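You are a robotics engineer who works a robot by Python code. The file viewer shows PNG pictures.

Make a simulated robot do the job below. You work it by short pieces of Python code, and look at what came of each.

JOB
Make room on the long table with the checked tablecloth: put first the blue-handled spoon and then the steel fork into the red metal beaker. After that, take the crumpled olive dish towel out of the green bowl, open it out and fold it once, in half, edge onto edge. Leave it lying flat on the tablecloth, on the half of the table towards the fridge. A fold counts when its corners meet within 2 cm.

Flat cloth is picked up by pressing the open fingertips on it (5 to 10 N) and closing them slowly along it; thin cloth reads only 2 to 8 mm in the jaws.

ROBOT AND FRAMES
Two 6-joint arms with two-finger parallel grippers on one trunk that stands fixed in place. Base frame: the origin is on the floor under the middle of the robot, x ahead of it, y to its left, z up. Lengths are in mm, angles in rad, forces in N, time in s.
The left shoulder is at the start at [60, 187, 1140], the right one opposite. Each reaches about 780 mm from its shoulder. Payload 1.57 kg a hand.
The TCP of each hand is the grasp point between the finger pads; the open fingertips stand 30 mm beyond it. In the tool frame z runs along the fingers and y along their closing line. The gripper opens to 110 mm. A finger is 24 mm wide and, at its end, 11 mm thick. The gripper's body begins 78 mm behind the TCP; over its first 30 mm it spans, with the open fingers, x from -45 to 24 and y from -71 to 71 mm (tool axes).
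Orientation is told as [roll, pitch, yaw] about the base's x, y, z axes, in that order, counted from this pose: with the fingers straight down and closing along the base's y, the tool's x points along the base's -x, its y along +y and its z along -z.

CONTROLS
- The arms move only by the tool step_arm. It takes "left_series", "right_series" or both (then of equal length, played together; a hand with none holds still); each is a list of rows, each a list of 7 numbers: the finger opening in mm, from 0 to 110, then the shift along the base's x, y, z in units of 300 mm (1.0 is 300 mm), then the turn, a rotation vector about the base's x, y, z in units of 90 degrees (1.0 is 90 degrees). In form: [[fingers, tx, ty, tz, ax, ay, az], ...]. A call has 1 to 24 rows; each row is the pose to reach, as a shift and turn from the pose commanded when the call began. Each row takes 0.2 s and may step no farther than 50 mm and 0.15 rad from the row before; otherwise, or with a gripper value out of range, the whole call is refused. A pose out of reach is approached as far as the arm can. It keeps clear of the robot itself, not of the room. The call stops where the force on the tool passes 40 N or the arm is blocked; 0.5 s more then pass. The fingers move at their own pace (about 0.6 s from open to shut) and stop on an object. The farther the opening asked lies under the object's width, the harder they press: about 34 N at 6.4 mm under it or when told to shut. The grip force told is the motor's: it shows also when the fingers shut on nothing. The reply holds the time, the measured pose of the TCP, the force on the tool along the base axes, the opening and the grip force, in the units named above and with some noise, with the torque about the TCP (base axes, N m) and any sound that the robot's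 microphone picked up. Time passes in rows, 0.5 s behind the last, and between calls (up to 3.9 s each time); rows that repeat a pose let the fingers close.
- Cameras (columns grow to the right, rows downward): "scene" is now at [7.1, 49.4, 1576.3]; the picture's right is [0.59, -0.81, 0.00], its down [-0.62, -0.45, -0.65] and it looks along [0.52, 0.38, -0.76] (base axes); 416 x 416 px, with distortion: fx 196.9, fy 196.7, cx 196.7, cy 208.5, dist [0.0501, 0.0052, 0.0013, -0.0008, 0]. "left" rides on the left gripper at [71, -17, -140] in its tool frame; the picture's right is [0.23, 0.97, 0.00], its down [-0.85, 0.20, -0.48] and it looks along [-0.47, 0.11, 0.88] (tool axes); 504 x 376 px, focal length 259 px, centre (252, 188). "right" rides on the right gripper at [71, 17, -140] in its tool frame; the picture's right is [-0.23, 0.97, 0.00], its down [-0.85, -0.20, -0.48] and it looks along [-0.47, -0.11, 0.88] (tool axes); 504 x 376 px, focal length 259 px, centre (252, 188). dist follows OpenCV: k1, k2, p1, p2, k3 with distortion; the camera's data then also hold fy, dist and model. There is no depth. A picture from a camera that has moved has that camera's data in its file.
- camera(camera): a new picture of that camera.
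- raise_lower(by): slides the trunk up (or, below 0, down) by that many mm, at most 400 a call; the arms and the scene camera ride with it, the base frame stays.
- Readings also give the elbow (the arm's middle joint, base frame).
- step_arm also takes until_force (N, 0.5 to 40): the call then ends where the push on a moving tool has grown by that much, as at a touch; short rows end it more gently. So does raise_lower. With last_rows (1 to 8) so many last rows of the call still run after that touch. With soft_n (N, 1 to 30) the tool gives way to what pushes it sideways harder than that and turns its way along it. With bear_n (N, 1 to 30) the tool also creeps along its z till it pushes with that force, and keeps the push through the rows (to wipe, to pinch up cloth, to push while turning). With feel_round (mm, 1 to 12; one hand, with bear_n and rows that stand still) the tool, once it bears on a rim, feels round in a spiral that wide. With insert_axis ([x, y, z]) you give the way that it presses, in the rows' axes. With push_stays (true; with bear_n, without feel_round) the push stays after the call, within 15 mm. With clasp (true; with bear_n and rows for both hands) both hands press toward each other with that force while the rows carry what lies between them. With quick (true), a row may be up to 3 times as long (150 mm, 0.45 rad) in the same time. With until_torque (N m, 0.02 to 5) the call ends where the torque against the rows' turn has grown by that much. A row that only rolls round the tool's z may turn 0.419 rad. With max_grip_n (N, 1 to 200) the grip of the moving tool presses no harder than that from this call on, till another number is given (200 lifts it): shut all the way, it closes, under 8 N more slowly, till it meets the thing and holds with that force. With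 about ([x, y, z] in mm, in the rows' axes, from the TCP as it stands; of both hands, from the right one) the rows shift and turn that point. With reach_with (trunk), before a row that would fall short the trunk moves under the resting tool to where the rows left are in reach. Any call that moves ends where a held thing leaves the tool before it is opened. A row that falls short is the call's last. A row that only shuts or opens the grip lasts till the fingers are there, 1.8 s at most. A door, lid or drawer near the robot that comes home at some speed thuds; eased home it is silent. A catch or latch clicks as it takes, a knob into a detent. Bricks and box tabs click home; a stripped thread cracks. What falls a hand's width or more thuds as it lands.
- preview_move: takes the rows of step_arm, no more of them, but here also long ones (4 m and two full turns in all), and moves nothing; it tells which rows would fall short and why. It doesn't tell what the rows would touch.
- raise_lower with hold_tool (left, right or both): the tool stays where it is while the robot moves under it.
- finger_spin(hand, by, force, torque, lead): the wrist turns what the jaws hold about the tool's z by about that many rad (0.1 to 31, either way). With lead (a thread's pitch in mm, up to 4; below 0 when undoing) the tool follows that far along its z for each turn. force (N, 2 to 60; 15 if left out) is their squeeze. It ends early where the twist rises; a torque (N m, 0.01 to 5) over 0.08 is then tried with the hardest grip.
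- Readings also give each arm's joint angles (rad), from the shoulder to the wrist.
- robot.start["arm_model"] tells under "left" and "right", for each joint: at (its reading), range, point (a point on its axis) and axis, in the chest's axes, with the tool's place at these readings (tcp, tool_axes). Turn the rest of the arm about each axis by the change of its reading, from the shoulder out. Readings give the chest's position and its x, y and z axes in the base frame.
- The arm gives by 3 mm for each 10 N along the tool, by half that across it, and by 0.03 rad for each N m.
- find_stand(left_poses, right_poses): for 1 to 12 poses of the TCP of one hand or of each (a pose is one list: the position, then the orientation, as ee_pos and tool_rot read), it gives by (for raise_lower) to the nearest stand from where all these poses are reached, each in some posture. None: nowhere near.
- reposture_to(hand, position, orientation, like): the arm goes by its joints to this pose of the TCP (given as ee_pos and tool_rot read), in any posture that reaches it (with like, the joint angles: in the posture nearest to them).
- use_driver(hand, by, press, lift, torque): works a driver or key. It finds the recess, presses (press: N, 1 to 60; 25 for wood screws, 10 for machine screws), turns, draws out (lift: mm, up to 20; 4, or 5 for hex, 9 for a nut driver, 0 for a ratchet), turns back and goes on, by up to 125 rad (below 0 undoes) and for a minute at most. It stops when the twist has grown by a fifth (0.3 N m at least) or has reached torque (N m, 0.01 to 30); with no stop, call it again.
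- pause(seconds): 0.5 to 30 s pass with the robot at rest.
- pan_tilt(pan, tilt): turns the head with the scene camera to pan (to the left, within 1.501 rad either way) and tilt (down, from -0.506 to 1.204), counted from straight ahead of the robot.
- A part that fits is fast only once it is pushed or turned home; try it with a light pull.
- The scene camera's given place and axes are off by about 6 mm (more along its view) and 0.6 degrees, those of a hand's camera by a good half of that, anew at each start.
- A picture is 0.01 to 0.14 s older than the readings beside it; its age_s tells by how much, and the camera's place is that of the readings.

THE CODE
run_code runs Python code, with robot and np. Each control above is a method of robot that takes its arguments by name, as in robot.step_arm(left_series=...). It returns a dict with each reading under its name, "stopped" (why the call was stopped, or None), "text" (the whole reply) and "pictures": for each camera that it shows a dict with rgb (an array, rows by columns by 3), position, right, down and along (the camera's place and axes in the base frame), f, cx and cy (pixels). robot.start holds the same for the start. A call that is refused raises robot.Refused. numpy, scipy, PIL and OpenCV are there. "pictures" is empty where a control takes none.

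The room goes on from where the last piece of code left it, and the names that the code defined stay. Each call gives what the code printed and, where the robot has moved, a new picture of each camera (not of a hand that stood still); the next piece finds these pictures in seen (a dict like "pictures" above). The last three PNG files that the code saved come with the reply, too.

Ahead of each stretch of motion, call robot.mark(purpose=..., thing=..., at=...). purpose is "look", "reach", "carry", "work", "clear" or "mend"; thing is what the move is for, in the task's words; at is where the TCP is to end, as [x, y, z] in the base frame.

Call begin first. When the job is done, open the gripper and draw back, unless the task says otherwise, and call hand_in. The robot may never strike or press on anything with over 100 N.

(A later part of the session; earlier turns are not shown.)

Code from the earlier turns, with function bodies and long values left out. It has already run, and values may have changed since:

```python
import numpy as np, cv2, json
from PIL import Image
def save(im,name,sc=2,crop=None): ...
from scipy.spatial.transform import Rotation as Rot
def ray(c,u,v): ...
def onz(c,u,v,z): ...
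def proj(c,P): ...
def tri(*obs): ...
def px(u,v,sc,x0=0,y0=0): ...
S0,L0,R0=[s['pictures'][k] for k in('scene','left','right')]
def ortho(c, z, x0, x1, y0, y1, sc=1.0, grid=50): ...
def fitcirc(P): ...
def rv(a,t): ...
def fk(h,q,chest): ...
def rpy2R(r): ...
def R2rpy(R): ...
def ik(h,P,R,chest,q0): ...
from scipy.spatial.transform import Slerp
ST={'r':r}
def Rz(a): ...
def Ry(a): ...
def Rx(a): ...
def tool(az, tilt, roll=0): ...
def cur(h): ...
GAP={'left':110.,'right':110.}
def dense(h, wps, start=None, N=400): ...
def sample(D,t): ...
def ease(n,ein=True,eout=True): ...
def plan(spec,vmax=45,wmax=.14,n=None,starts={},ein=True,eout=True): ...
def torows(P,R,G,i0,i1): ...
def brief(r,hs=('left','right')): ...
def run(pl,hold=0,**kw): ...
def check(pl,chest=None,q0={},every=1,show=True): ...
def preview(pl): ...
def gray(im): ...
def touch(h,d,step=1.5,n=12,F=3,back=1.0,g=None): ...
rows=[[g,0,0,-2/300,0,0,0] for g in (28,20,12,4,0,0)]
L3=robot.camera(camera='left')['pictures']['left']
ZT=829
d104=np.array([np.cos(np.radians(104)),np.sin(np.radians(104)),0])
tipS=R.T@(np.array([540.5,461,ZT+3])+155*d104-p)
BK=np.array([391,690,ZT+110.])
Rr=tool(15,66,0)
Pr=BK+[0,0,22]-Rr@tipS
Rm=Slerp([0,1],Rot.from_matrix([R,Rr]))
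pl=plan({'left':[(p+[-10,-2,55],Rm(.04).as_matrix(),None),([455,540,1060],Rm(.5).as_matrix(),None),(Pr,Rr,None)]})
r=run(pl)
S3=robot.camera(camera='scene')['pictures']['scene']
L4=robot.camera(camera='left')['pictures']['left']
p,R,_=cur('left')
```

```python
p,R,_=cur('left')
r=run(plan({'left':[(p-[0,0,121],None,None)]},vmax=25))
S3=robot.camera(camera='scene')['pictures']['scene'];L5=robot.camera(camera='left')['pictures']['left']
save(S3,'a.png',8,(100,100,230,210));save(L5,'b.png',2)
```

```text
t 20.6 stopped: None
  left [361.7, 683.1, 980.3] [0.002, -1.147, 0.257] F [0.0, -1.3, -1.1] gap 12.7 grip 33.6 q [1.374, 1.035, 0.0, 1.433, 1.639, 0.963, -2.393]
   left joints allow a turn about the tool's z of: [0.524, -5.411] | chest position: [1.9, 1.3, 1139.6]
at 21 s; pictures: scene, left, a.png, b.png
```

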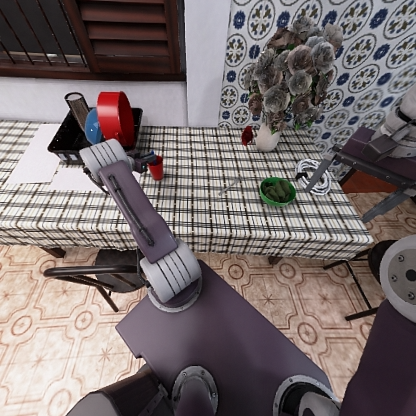

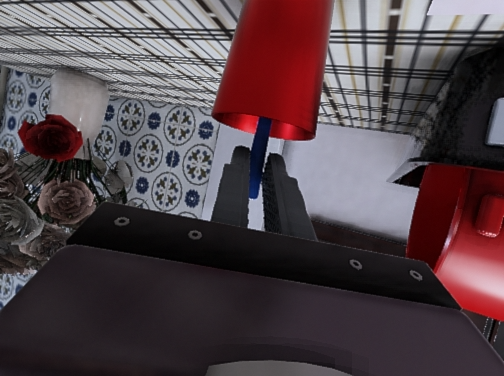

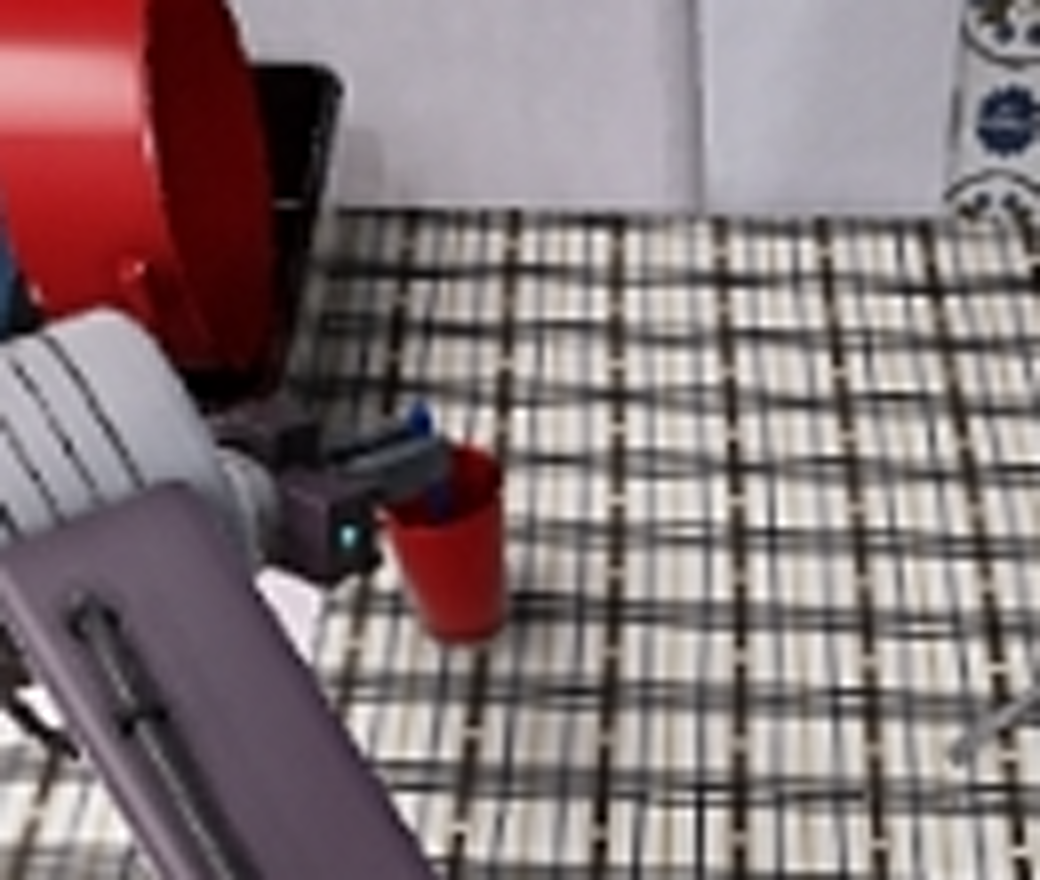

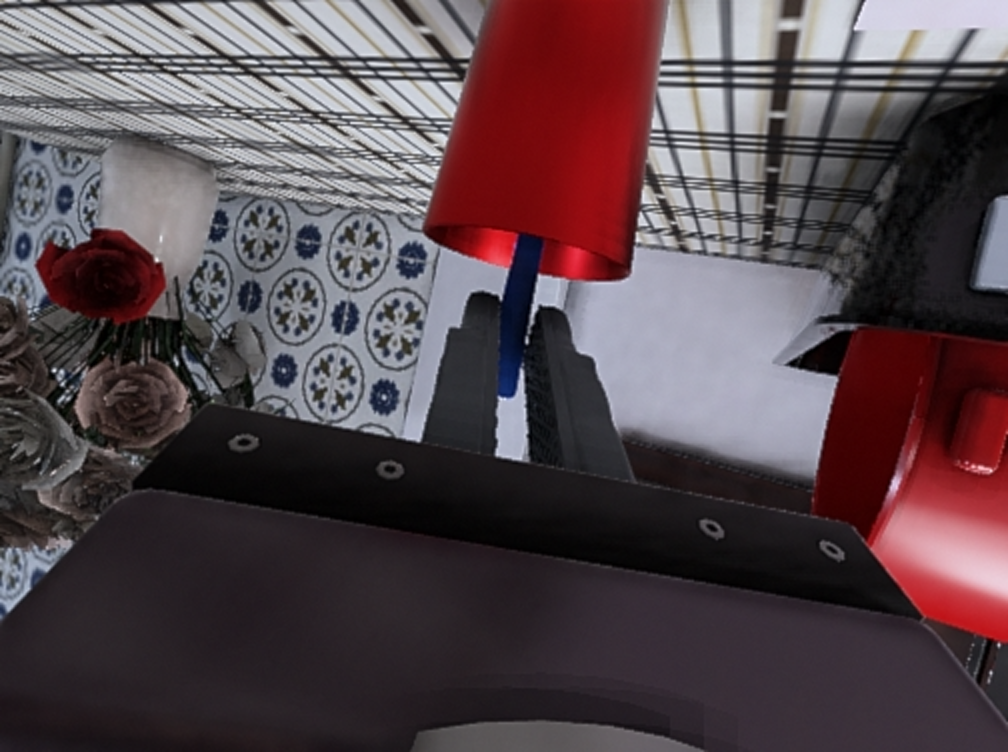

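```python
p,R,_=cur('left')
rows=[[0,0,0,-3/300,0,0,0],[0,0,0,-5/300,0,0,0],[18,0,0,-5/300,0,0,0],[30,0,0,-5/300,0,0,0],[40,0,0,-5/300,0,0,0],[40,0,0,-5/300,0,0,0]]
r=robot.step_arm(left_series=rows);ST['r']=r;GAP['left']=40;brief(r,['left'])
p,R,_=cur('left')
Rf=tool(-3,20,0);Gf=np.array([514+26,378.5,ZT+4.1]);Pf=Gf-30*Rf[:,2]
Rm=Slerp([0,1],Rot.from_matrix([R,Rf]))
pl=plan({'left':[(p-55*R[:,2]+[0,0,15],None,None),([385,530,1020],Rm(.45).as_matrix(),None),(Pf+[0,0,65],Rf,36)]})
check(pl,every=2);preview(pl)
```

```text
t 22.3 stopped: None
  left [362.2, 682.8, 974.5] [-0.002, -1.149, 0.258] F [-0.1, 0.8, -0.5] gap 39.8 grip 0.0 q [1.375, 1.051, 0.0, 1.424, 1.646, 0.965, -2.402]
   left joints allow a turn about the tool's z of: [0.524, -5.411] | chest position: [1.9, 1.1, 1139.6]
left 0 [362. 683. 974.] [ 1.38  1.06  1.41  1.64  0.97 -2.39] err 0.0 elb [ 112.  448. 1250.] wr [ 148.  627. 1074.]
left 2 [ 325.  678. 1001.] [ 1.46  0.96  1.5   1.57  1.02 -2.38] err 0.0 elb [  90.  439. 1276.] wr [ 111.  622. 1101.]
left 4 [ 322.  645. 1016.] [ 1.44  0.82  1.65  1.49  0.95 -2.36] err 0.0 elb [  92.  416. 1311.] wr [ 116.  597. 1136.]
left 6 [ 358.  575. 1019.] [ 1.27  0.62  1.88  1.46  0.77 -2.32] err 0.0 elb [ 118.  372. 1353.] wr [ 171.  540. 1171.]
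left 8 [ 397.  514. 1019.] [ 1.06  0.51  1.97  1.33  0.59 -2.1 ] err 0.0 elb [ 143.  333. 1374.] wr [ 233.  491. 1197.]
left 10 [ 436.  464. 1003.] [ 0.84  0.51  1.94  1.11  0.46 -1.77] err 0.0 elb [ 173.  313. 1373.] wr [ 296.  452. 1201.]
left 12 [480. 419. 970.] [ 0.64  0.62  1.81  0.74  0.41 -1.29] err 0.0 elb [ 215.  302. 1354.] wr [ 367.  416. 1185.]
left 14 [521. 385. 934.] [ 0.5   0.78  1.6   0.42  0.47 -0.88] err 0.0 elb [ 259.  294. 1319.] wr [ 433.  389. 1161.]
left 15 [530. 379. 926.] [ 0.47  0.83  1.54  0.36  0.5  -0.82] err 0.0 elb [ 268.  292. 1310.] wr [ 447.  383. 1155.]
every row is in reach
at 22 s; pictures: scene, left
```

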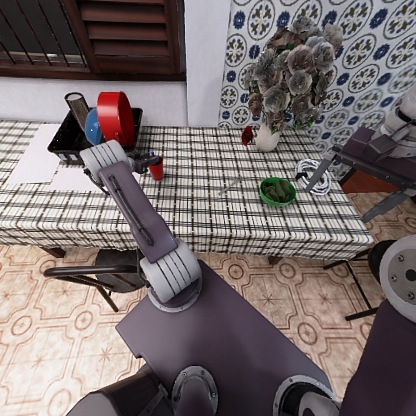

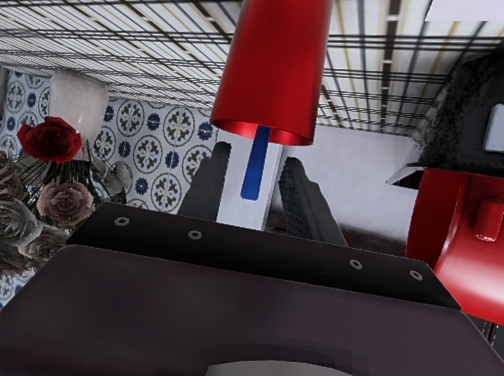

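```python
pl=plan({'left':[(p+[-28,-7,52],None,None),([390,535,1030],Rm(.45).as_matrix(),None),(Pf+[0,0,60],Rf,36)]})
print([P.round() for P in pl['left'][0][:6]])
robot.mark(purpose='reach',thing='steel fork',at=list(Pf))
r=run(pl)
L6=robot.camera(camera='left')['pictures']['left'];save(L6,'a.png',5,(150,60,370,260))
```

```text
[array([362., 683., 974.]), array([354., 682., 988.]), array([ 340.,  680., 1014.]), array([ 335.,  673., 1027.]), array([ 342.,  649., 1028.]), array([ 355.,  613., 1029.])]
t 25.9 stopped: None
  left [530.4, 377.6, 921.4] [0.002, -0.349, -0.05] F [-0.7, 0.6, 0.2] gap 36.6 grip 0.1 q [0.463, 0.827, 0.0, 1.55, 0.367, 0.482, -0.813]
   left joints allow a turn about the tool's z of: [2.094, -3.84] | chest position: [1.2, 1.7, 1140.3]
at 26 s; pictures: scene, left, a.png
```

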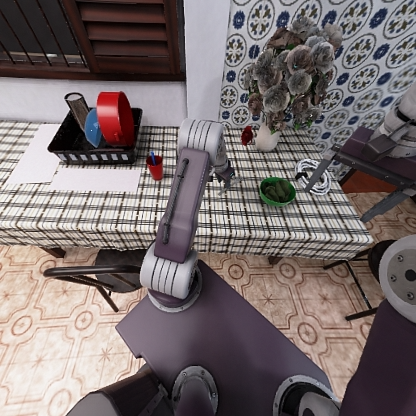

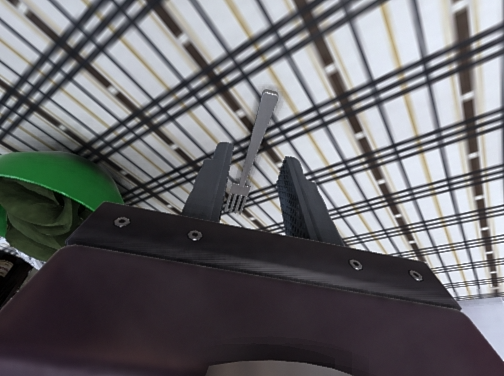

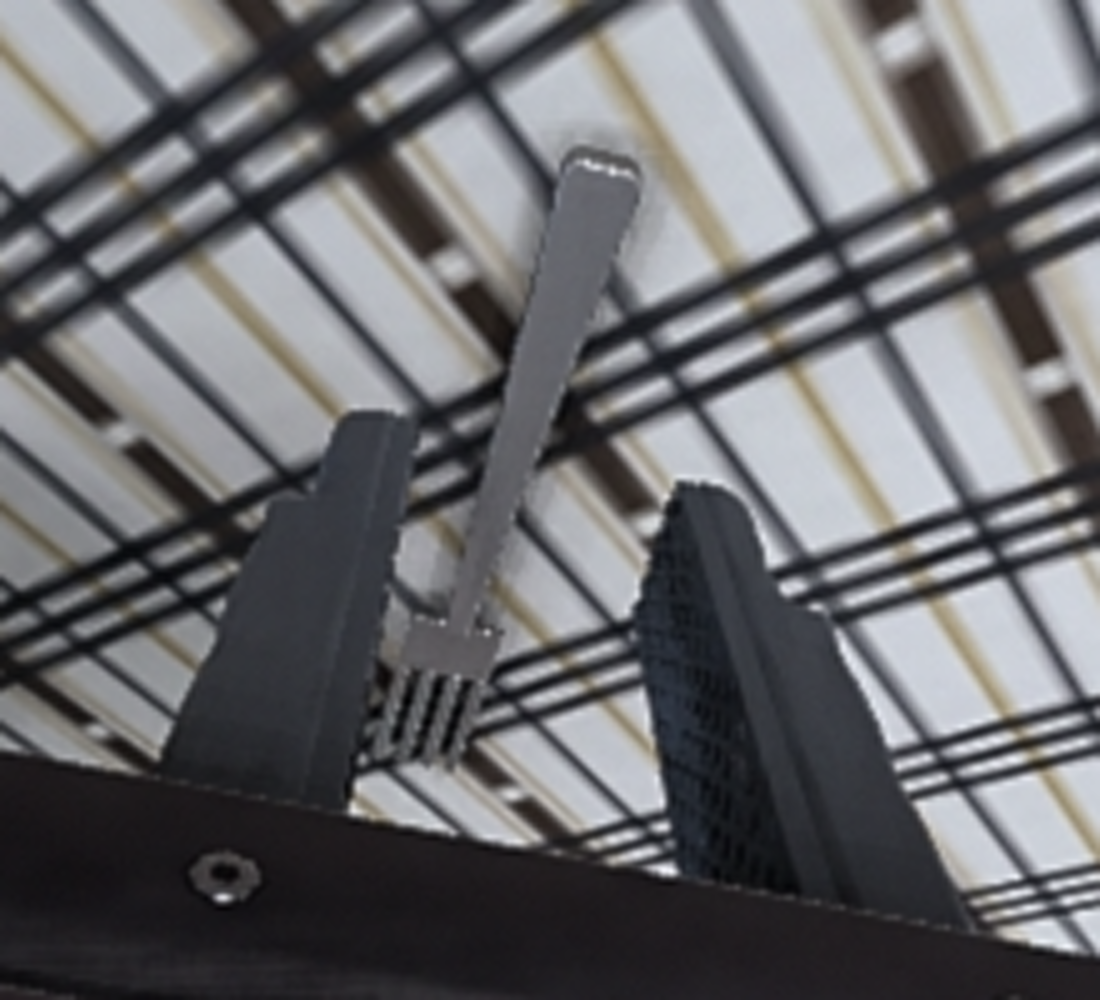

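```python
a=px(603,160,5,150,60);b=px(415,760,5,150,60)
print(tri((L0,*px(196,348,6,190,100)),(L6,*a)),tri((L0,*px(103,708,6,190,100)),(L6,*b)))
for z in (824,828,832): print(onz(L6,*a,z).round(1),onz(L6,*px(462,622,5,150,60),z).round(1),onz(L6,*b,z).round(1))
print(onz(L6,*px(560,170,5,150,60),826)-onz(L6,*px(641,183,5,150,60),826))
```

```text
(array([497.7, 380. , 867.6]), [1.8, 1.8]) (array([681.5, 369.9, 836.1]), [0.1, 0.1])
[521.8 382.6 824. ] [640.9 375.  824. ] [698.2 370.1 824. ]
[519.8 382.2 828. ] [636.5 374.8 828. ] [692.7 370.  828. ]
[517.7 381.9 832. ] [632.1 374.6 832. ] [687.2 369.9 832. ]
[  0.507688   -13.75091677   0.        ]
at 26 s; pictures: none, as the robot has not moved
```

```python
Rf=tool(-3.8,20,0);Gf=np.array([543,378.4,ZT+4.1]);Pf=Gf-30*Rf[:,2];print(Pf)
r=run(plan({'left':[(Pf+[0,0,6],Rf,32),(Pf+[0,0,0.5],None,None)]},vmax=18),hold=2)
L7=robot.camera(camera='left')['pictures']['left'];save(L7,'a.png',5,(150,60,370,260))
```

```text
[532.76195396 379.08001027 861.29077862]
t 27.5 stopped: None
  left [534.1, 378.7, 861.8] [0.006, -0.35, -0.07] F [0.1, -0.5, -0.3] gap 31.6 grip 0.1 q [0.466, 0.981, 0.0, 1.508, 0.473, 0.384, -0.951]
   left joints allow a turn about the tool's z of: [2.094, -3.84] | chest position: [1.4, 1.8, 1140.3]
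at 28 s; pictures: scene, left, a.png
```

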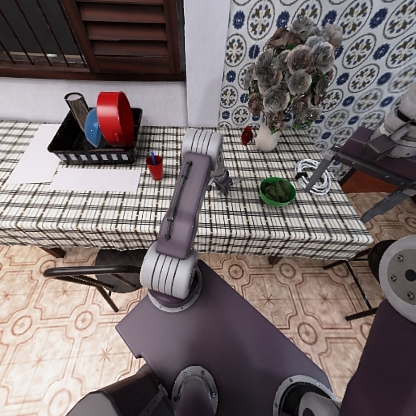

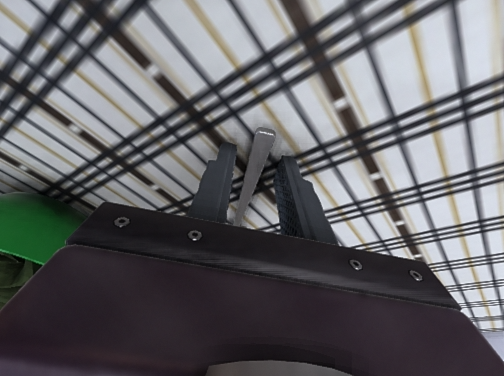

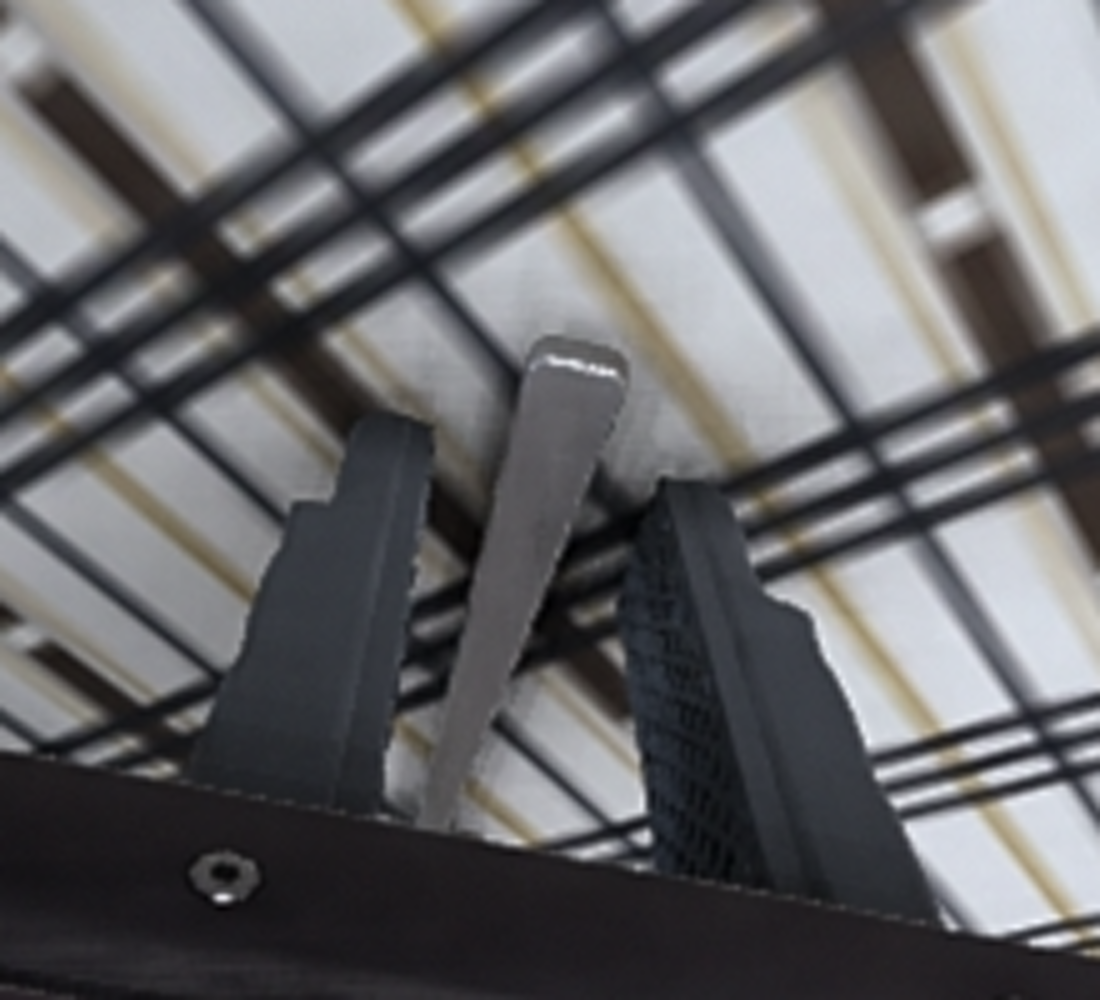

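```python
r=touch('left',[0,0,-1],0.8,8,2.0)
if r['stopped']:
    rows=[[g,0,0,-0.7/300,0,0,0] for g in (24,16,8,0,0)]
    r=robot.step_arm(left_series=rows);ST['r']=r;GAP['left']=0;brief(r,['left'])
L7=robot.camera(camera='left')['pictures']['left'];save(L7,'a.png',5,(150,60,370,260))
```

```text
t 28.6 stopped: stopped in row 3 (left hand): the force on the tool changed by as much as was asked; the commanded pose now lies on the row's line, as far along as the tool got
  left [533.6, 378.2, 861.8] [0.004, -0.351, -0.07] F [-0.6, 0.2, 0.9] gap 31.8 grip 0.0 q [0.464, 0.979, 0.0, 1.513, 0.478, 0.38, -0.955]
   left joints allow a turn about the tool's z of: [2.094, -3.84] | chest position: [1.4, 1.8, 1140.3] | stopped in row 3 (left hand): the force on the tool changed by as much as was asked; the commanded pose now lies on the row's line, as far along as the tool got
t 30.1 stopped: None
  left [532.4, 379.8, 860.5] [-0.002, -0.347, -0.068] F [0.6, 0.0, 0.1] gap 12.5 grip 33.9 q [0.469, 0.983, 0.0, 1.504, 0.476, 0.393, -0.955]
   left joints allow a turn about the tool's z of: [2.094, -3.84] | chest position: [1.2, 1.6, 1140.3]
at 30 s; pictures: scene, left, a.png
```

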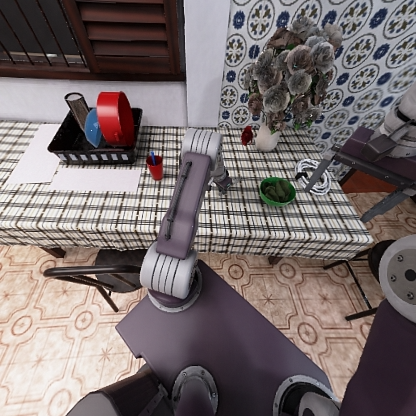

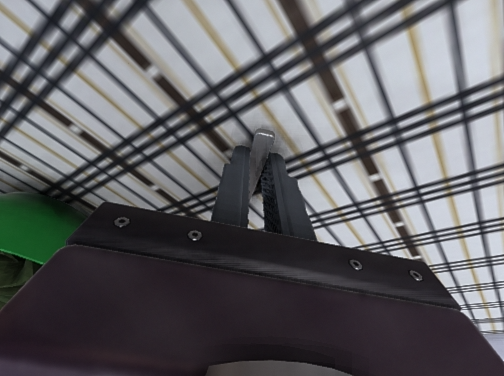

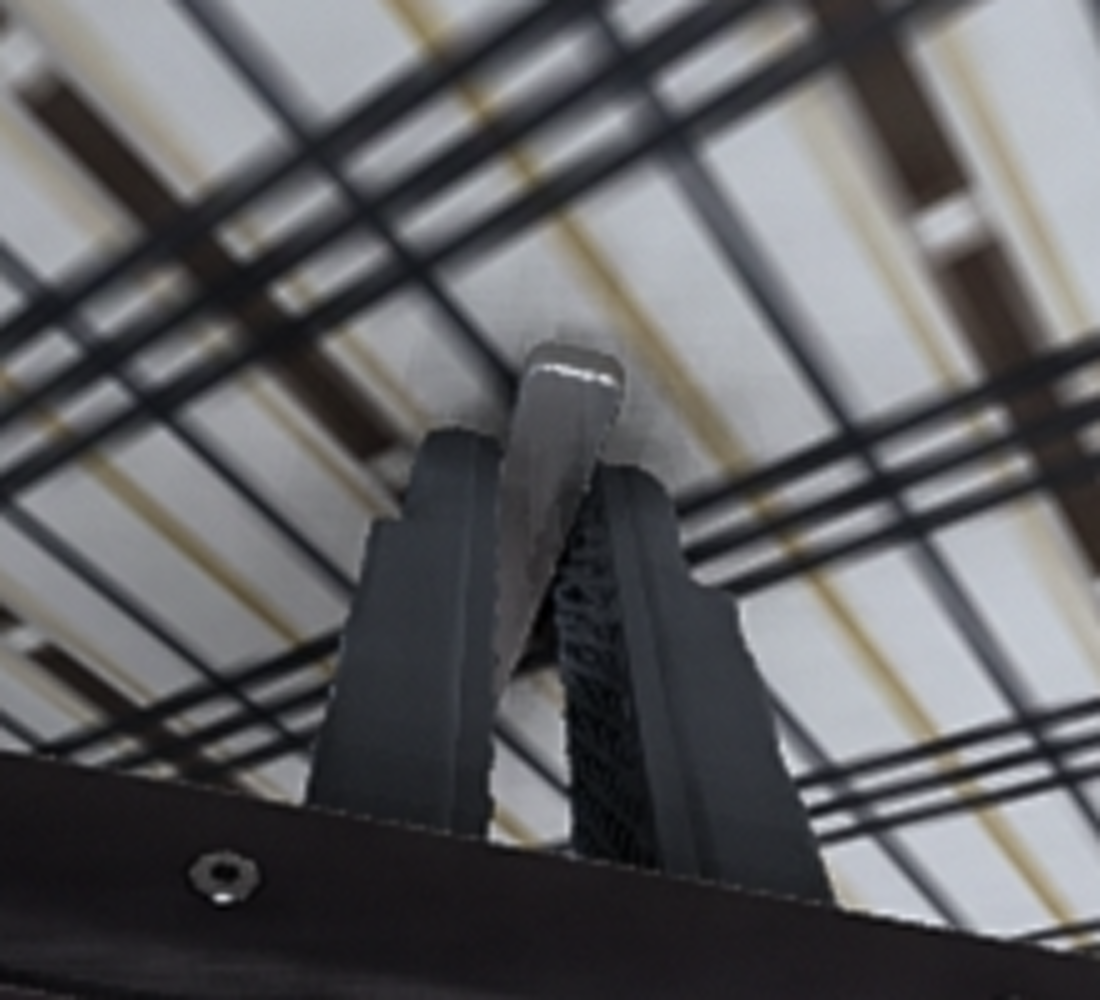

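```python
p,R,_=cur('left')
tipF=R.T@(np.array([690,366,ZT+3])-p);print(tipF)
Rr2=tool(102,70,180);aim=BK+[4,-13,25];Pr2=aim-Rr2@tipF
Rm=Slerp([0,1],Rot.from_matrix([R,Rr2]))
pl=plan({'left':[(p+[-8,0,60],Rm(.03).as_matrix(),None),([460,490,1075],Rm(.5).as_matrix(),None),(Pr2,Rr2,None)]})
check(pl,every=3);print([(P+R_@tipF).round() for P,R_ in zip(*pl['left'][:2])]);preview(pl)
```

```text
[-139.05363504   -2.89837255   80.59861053]
left 0 [532. 380. 860.] [ 0.47  1.    1.49  0.48  0.39 -0.96] err 0.0 elb [ 290.  304. 1268.] wr [ 450.  386. 1089.]
left 3 [519. 382. 944.] [ 0.43  0.8   1.48  0.12  0.63 -0.69] err 0.0 elb [ 267.  283. 1317.] wr [ 460.  373. 1179.]
left 6 [ 490.  427. 1026.] [ 0.4   0.75  1.21 -0.24  1.08 -0.71] err 0.0 elb [ 262.  274. 1327.] wr [ 487.  370. 1262.]
left 9 [ 460.  491. 1076.] [ 0.41  0.79  1.04 -0.53  1.31 -0.93] err 0.0 elb [ 268.  278. 1318.] wr [ 499.  378. 1287.]
left 12 [ 434.  553. 1104.] [ 0.43  0.8   1.1  -0.86  1.29 -1.09] err 0.0 elb [ 267.  282. 1317.] wr [ 494.  385. 1269.]
left 15 [ 411.  624. 1121.] [ 0.5   0.8   1.28 -1.27  1.15 -1.12] err 0.0 elb [ 259.  297. 1317.] wr [ 466.  412. 1226.]
left 17 [ 404.  650. 1122.] [ 0.55  0.81  1.34 -1.44  1.11 -1.09] err 0.0 elb [ 256.  307. 1314.] wr [ 451.  427. 1205.]
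[array([690., 366., 832.]), array([688., 365., 848.]), array([683., 363., 877.]), array([671., 359., 898.]), array([656., 362., 913.]), array([637., 373., 925.]), array([617., 390., 935.]), array([595., 410., 942.]), array([573., 433., 946.]), array([550., 456., 947.]), array([527., 480., 948.]), array([504., 507., 949.]), array([481., 536., 951.]), array([459., 568., 954.]), array([437., 602., 957.]), array([416., 637., 961.]), array([402., 664., 963.]), array([395., 677., 964.])]
every row is in reach
at 30 s; pictures: scene
```

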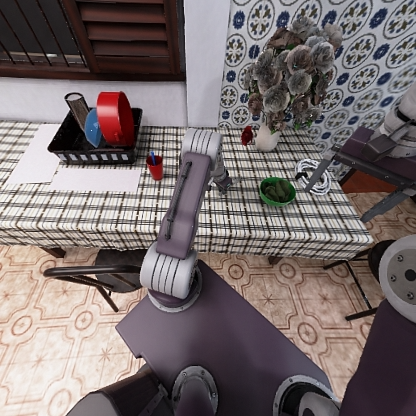

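```python
robot.mark(purpose='carry',thing='steel fork',at=list(Pr2-[0,0,122]))
r=run(pl)
S3=robot.camera(camera='scene')['pictures']['scene'];L8=robot.camera(camera='left')['pictures']['left']
save(S3,'a.png',10,(110,100,210,200));save(L8,'b.png',2)
p,R,_=cur('left');print((proj(S3,p+R@tipF)-[110,100]+.5)*10,(proj(S3,BK)-[110,100]+.5)*10)
```

```text
t 33.9 stopped: None
  left [404.8, 649.2, 1122.8] [0.002, 1.217, -1.363] F [0.0, 0.4, -0.1] gap 12.5 grip 33.5 q [0.546, 0.792, 0.0, 1.351, -1.436, 1.105, -1.089]
   left joints allow a turn about the tool's z of: [1.92, -4.014] | chest position: [1.1, 2.2, 1140.3]
[[477.25644116 584.0394285 ]] [[457.11260996 618.21650503]]
at 34 s; pictures: scene, left, a.png, b.png
```

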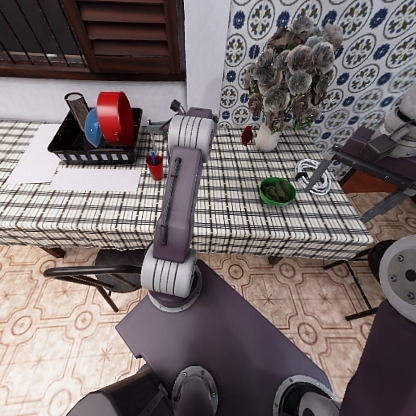

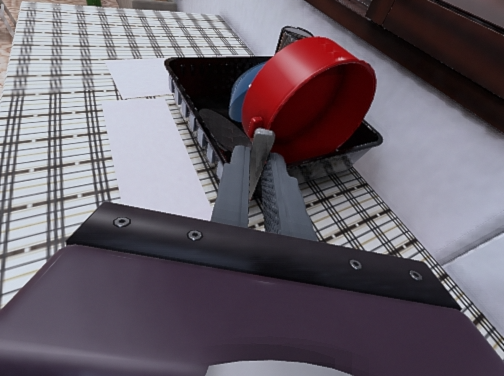

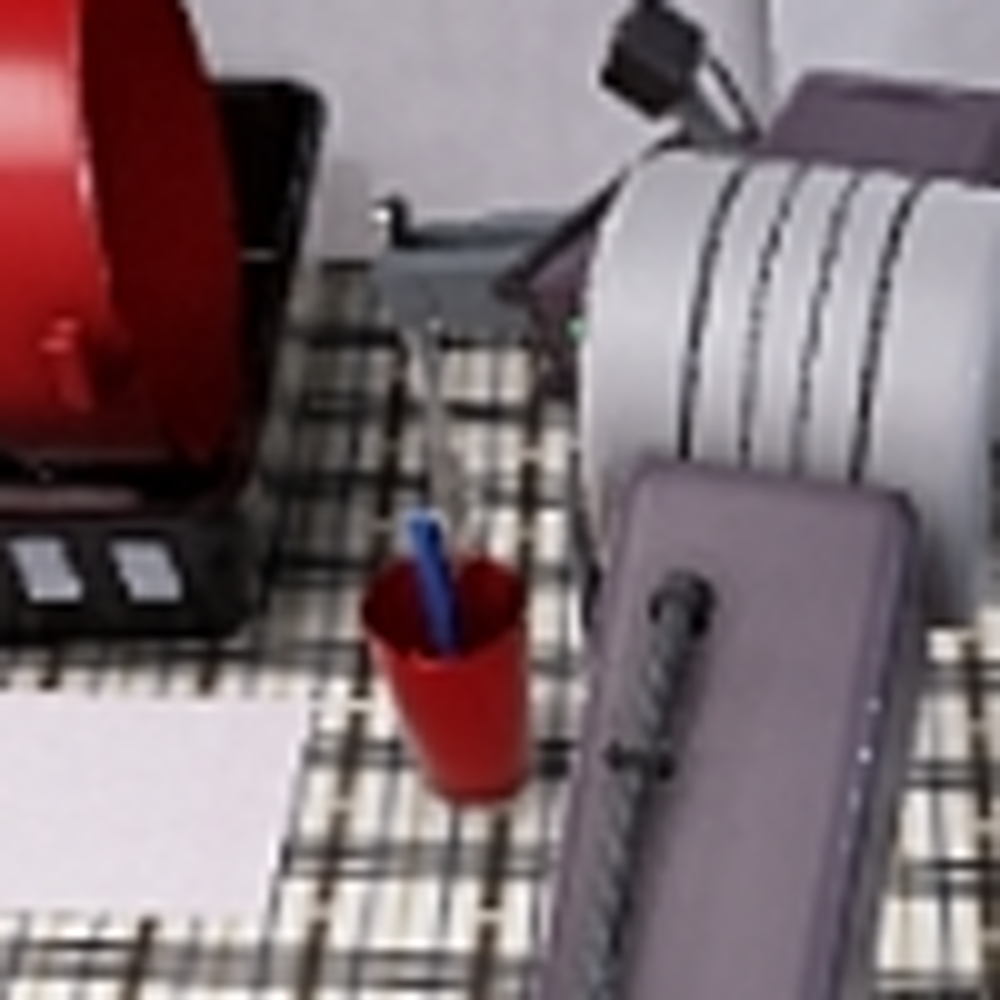

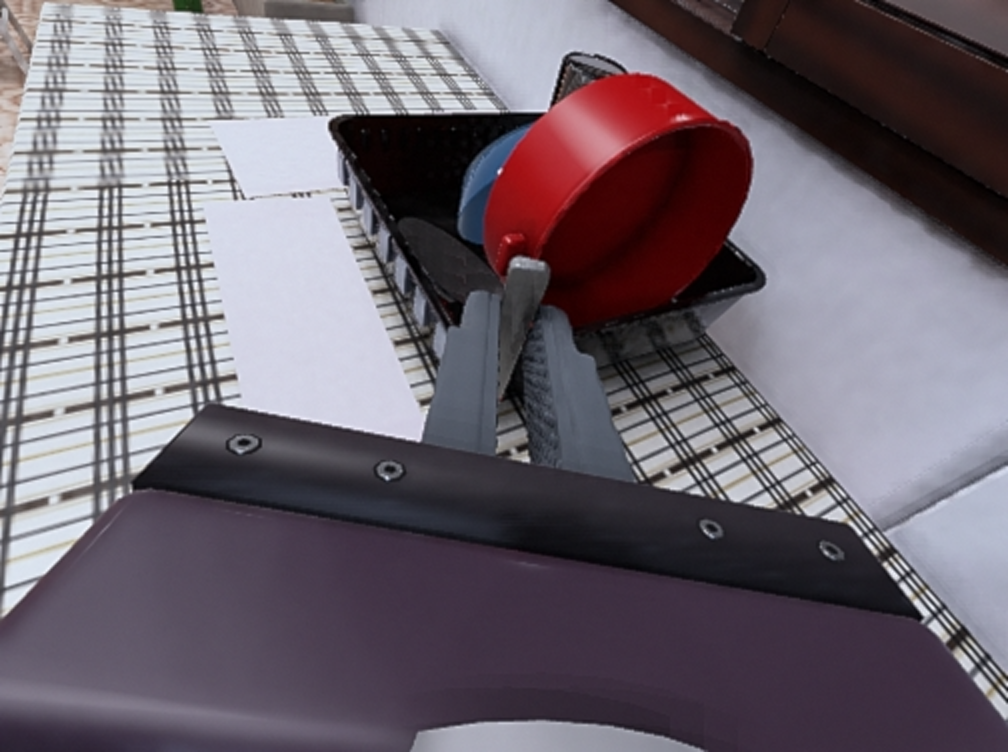

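```python
r=run(plan({'left':[(p-[0,0,92],None,None)]},vmax=22))
S3=robot.camera(camera='scene')['pictures']['scene'];save(S3,'c.png',10,(110,100,210,200))
r=touch('left',[0,0,-1],4,9,3)
S3=robot.camera(camera='scene')['pictures']['scene'];L8=robot.camera(camera='left')['pictures']['left']
save(S3,'a.png',10,(110,100,210,200));save(L8,'b.png',2)
```

```text
t 35.5 stopped: None
  left [403.3, 650.1, 1031.7] [0.004, 1.22, -1.359] F [0.2, 1.2, -0.1] gap 12.5 grip 33.6 q [0.55, 0.979, 0.0, 1.382, -1.552, 1.086, -0.843]
   left joints allow a turn about the tool's z of: [2.094, -3.84] | chest position: [1.4, 2.1, 1140.3]
t 36.7 stopped: stopped in row 4 (left hand): the force on the tool changed by as much as was asked; the commanded pose now lies on the row's line, as far along as the tool got
  left [403.4, 649.0, 1025.2] [0.006, 1.219, -1.361] F [-0.4, -0.2, 0.9] gap 12.5 grip 33.5 q [0.548, 0.99, 0.0, 1.386, -1.557, 1.087, -0.827]
   left joints allow a turn about the tool's z of: [2.094, -3.84] | chest position: [1.1, 1.4, 1139.8] | stopped in row 4 (left hand): the force on the tool changed by as much as was asked; the commanded pose now lies on the row's line, as far along as the tool got
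at 37 s; pictures: scene, left, c.png, a.png, b.png
```

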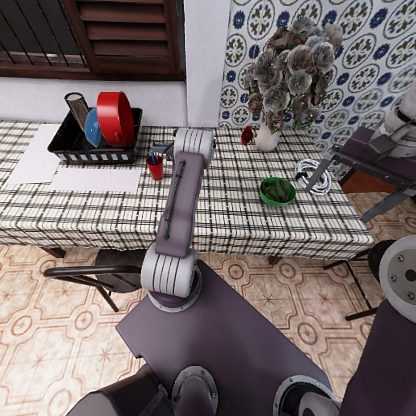

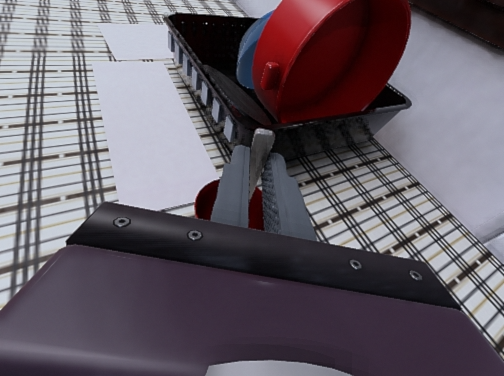

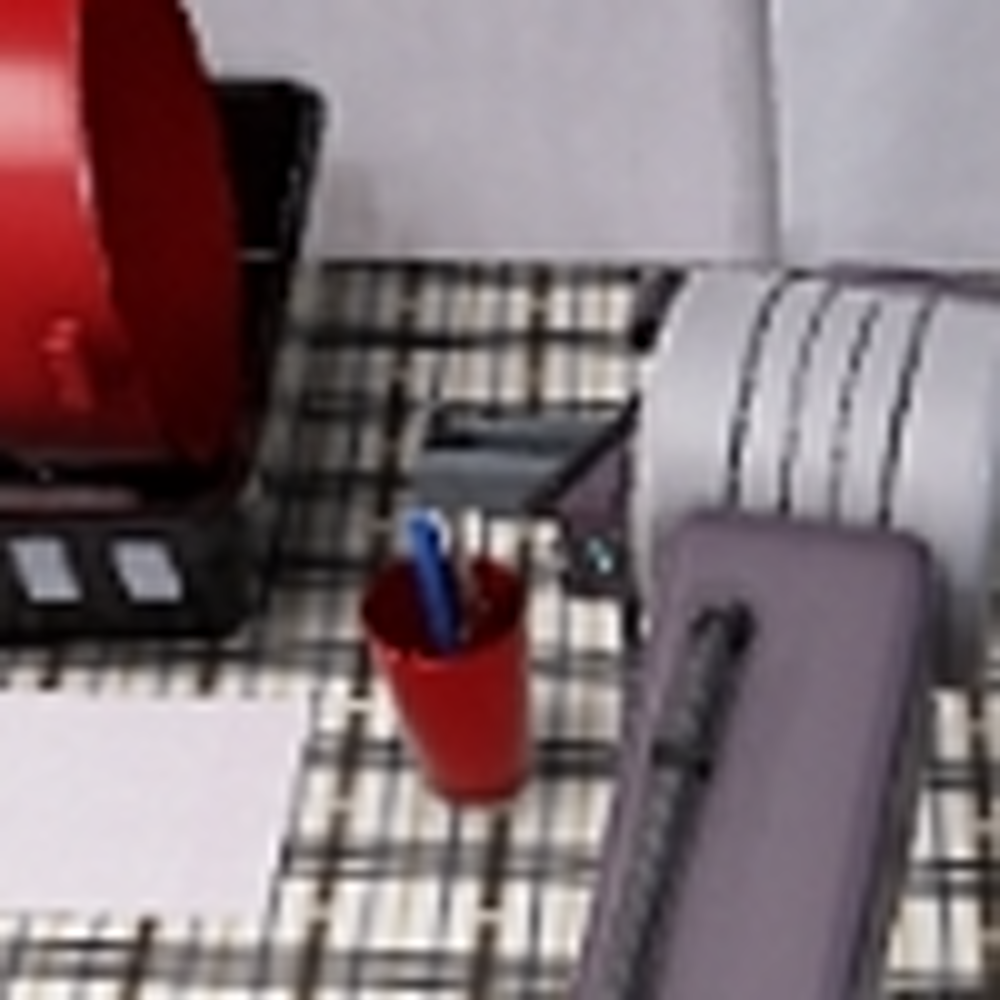

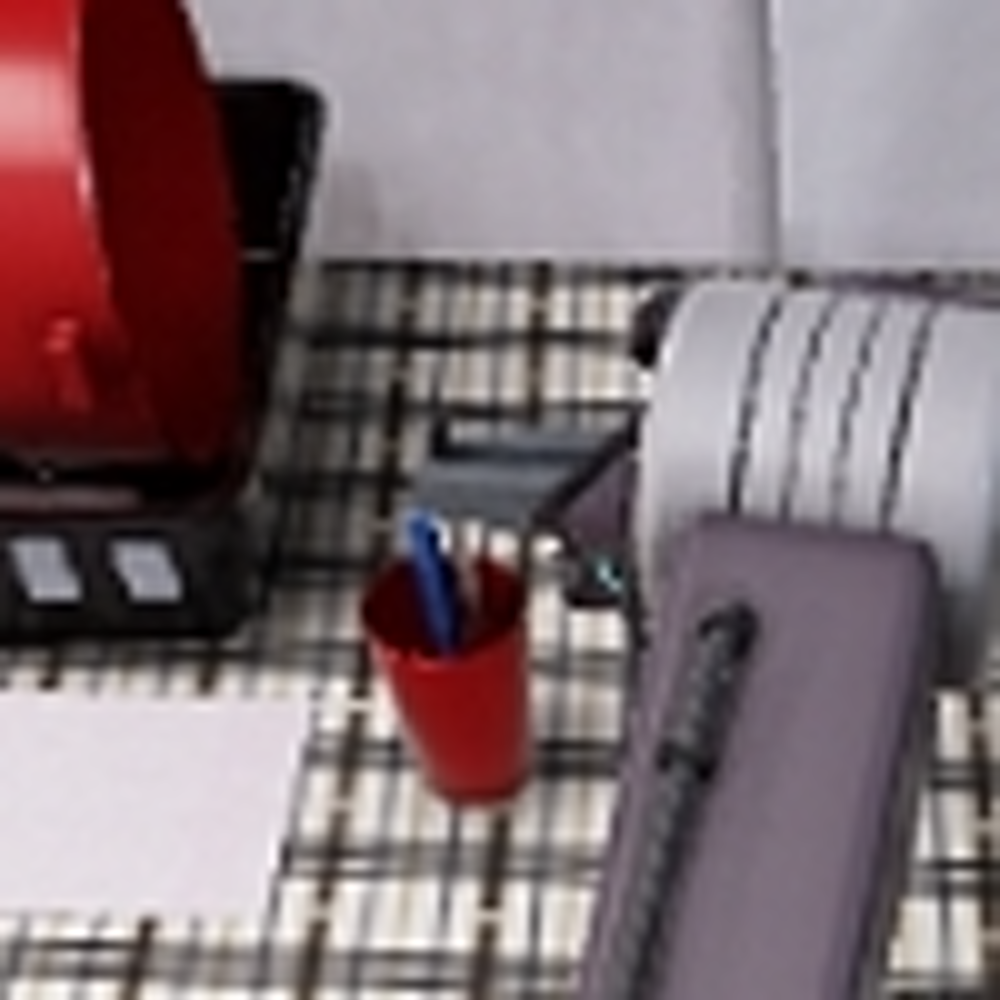

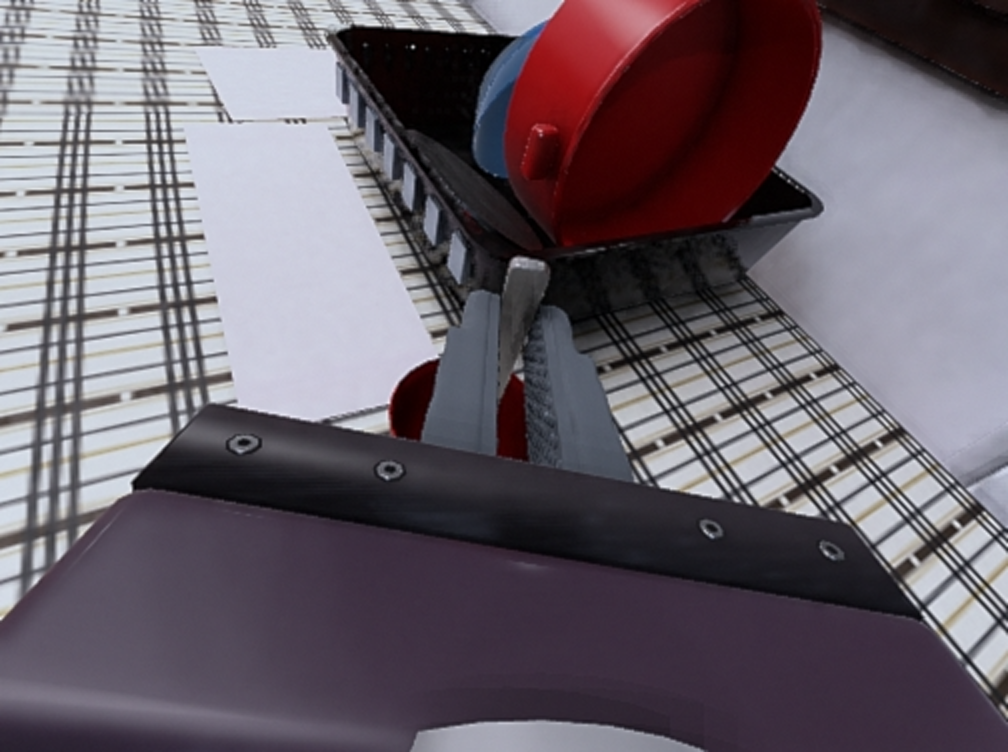

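```python
im=cv2.resize(L8['rgb'],None,fx=6,fy=6,interpolation=cv2.INTER_CUBIC).copy()
for a in np.linspace(0,2*np.pi,40):
    u=(proj(L8,BK+[37.5*np.cos(a),37.5*np.sin(a),-3])[0]+.5)*6;cv2.circle(im,tuple(u.astype(int)),3,(0,255,0),-1)
p,R,_=cur('left')
for k in range(0,170,10):
    u=(proj(L8,p+R@tipF+[0,0,k])[0]+.5)*6;cv2.circle(im,tuple(u.astype(int)),3,(0,255,255),-1)
Image.fromarray(im[700:1600,1000:2000]).save('a.png');print(p+R@tipF)
```

```text
[395.25656941 675.64996769 866.88413295]
at 37 s; pictures: a.png
```

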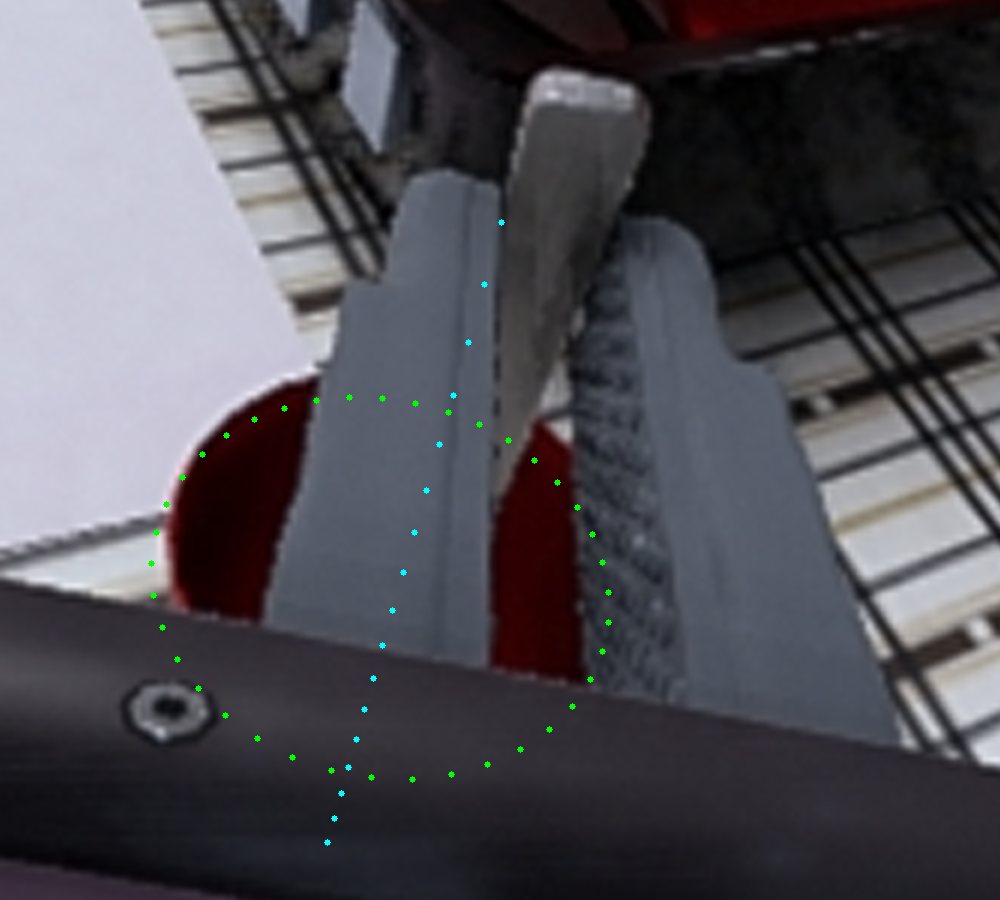

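```python
r=touch('left',[0,0,-1],2.5,11,4)
S3=robot.camera(camera='scene')['pictures']['scene'];L8=robot.camera(camera='left')['pictures']['left']
save(S3,'a.png',10,(110,100,210,200));save(L8,'b.png',2)
```

```text
t 37.9 stopped: stopped in row 3 (left hand): the force on the tool changed by as much as was asked; the commanded pose now lies on the row's line, as far along as the tool got
  left [404.4, 648.2, 1025.8] [0.004, 1.22, -1.36] F [-0.3, -0.6, 0.9] gap 12.5 grip 33.7 q [0.546, 0.993, 0.0, 1.382, -1.557, 1.089, -0.827]
   left joints allow a turn about the tool's z of: [2.094, -3.84] | chest position: [0.8, 0.9, 1139.8] | stopped in row 3 (left hand): the force on the tool changed by as much as was asked; the commanded pose now lies on the row's line, as far along as the tool got
at 38 s; pictures: scene, a.png, b.png
```

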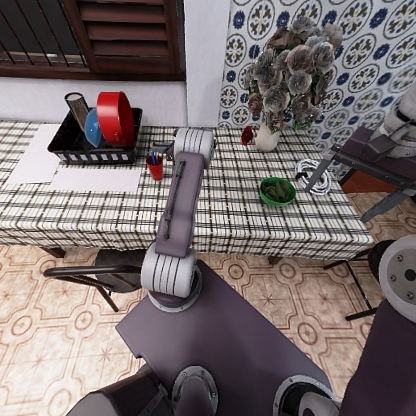

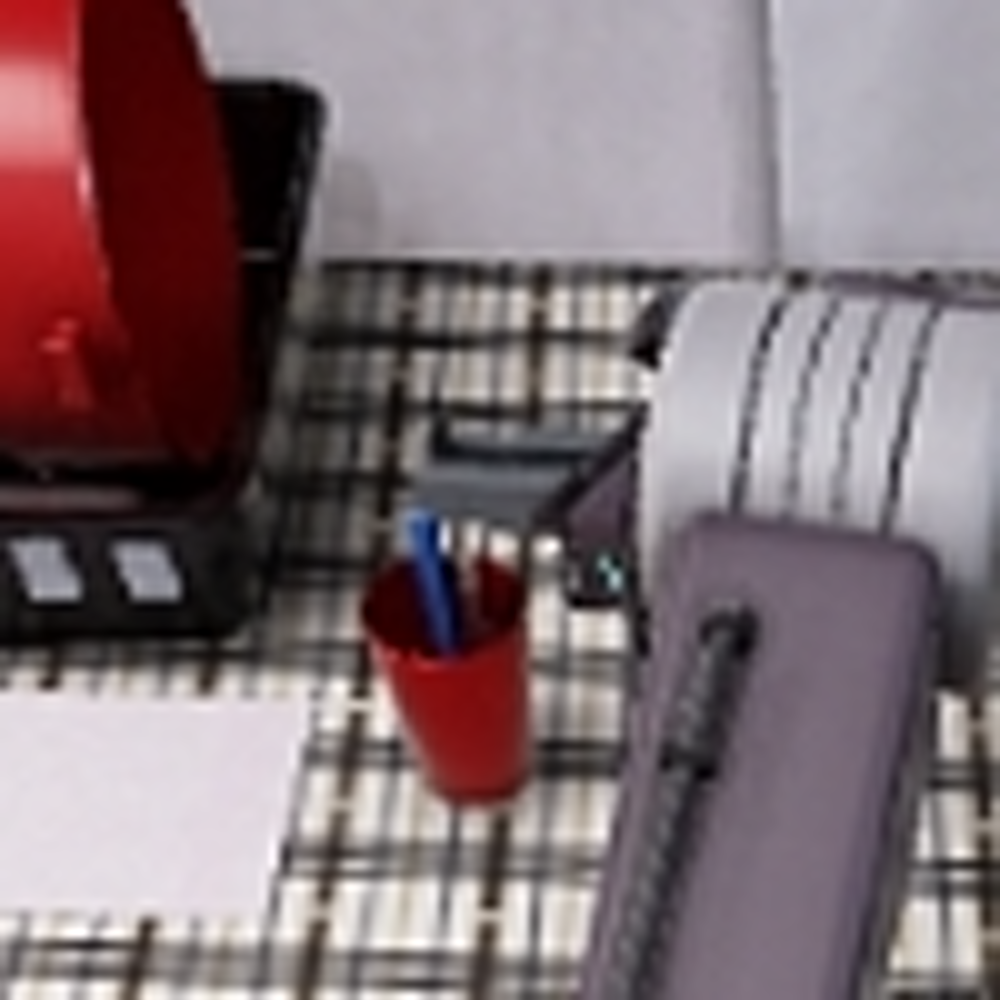

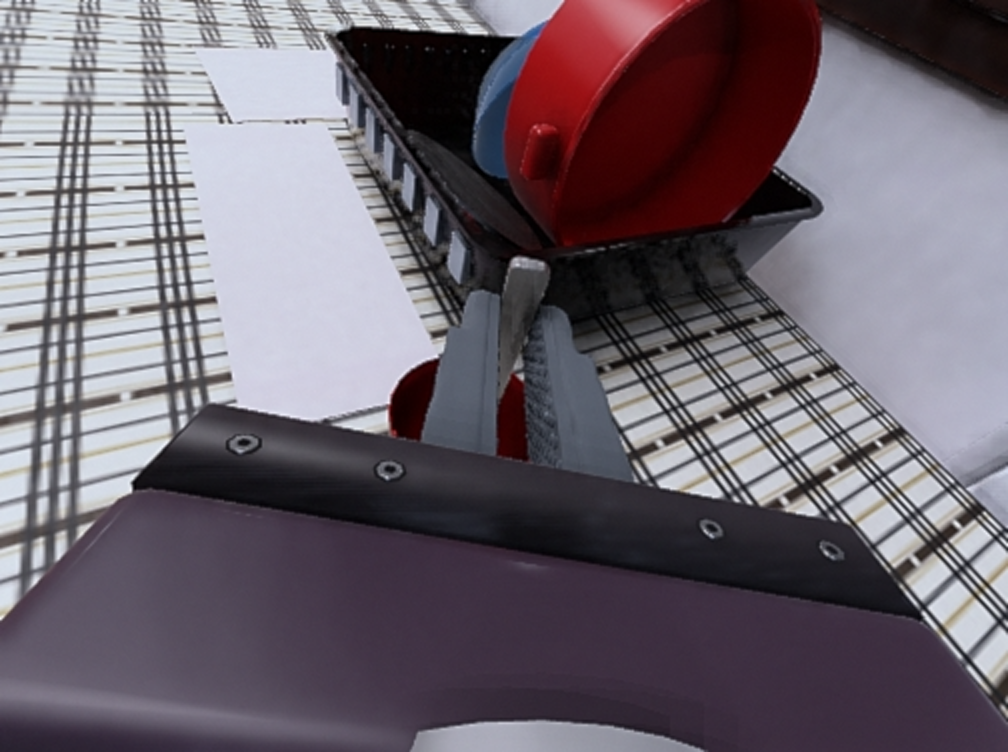

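```python
def avg(cam,n=6):
    ps=[robot.camera(camera=cam)['pictures'][cam] for _ in range(n)]
    c=dict(ps[-1]);c['rgb']=np.mean([p['rgb'] for p in ps],0).round().astype(np.uint8);return c
def gam(a,g=.6): return (255*(a/255.)**g).astype(np.uint8)
S4=avg('scene',8)
sc=20;x0,y0=135,130
im=cv2.resize(gam(S4['rgb'][y0:y0+58,x0:x0+42]),None,fx=sc,fy=sc,interpolation=cv2.INTER_LANCZOS4);im2=im.copy()
bias=np.array([-1.2,-1.2])
def dot(P,c):
    u=(proj(S4,P)[0]+bias-[x0,y0]+.5)*sc;cv2.circle(im2,tuple(u.astype(int)),3,c,-1)
for a in np.linspace(0,2*np.pi,40):
    dot(BK+[37.5*np.cos(a),37.5*np.sin(a),0],(0,255,0));dot(BK+[28*np.cos(a),28*np.sin(a),-110],(0,255,0))
p,R,_=cur('left')
for k in range(0,175,10): dot(p+R@tipF+[0,0,k],(0,255,255))
Image.fromarray(np.hstack([im,im2])).save('a.png')
for z in (975,980): print(onz(S4,*(np.array(px(422,515,10,110,100))-bias),z))
save(L7,'b.png',4,(150,60,370,260))
```

```text
[401.63553115 708.75239339 975.        ]
[398.23913294 703.24926298 980.        ]
at 38 s; pictures: a.png, b.png
```

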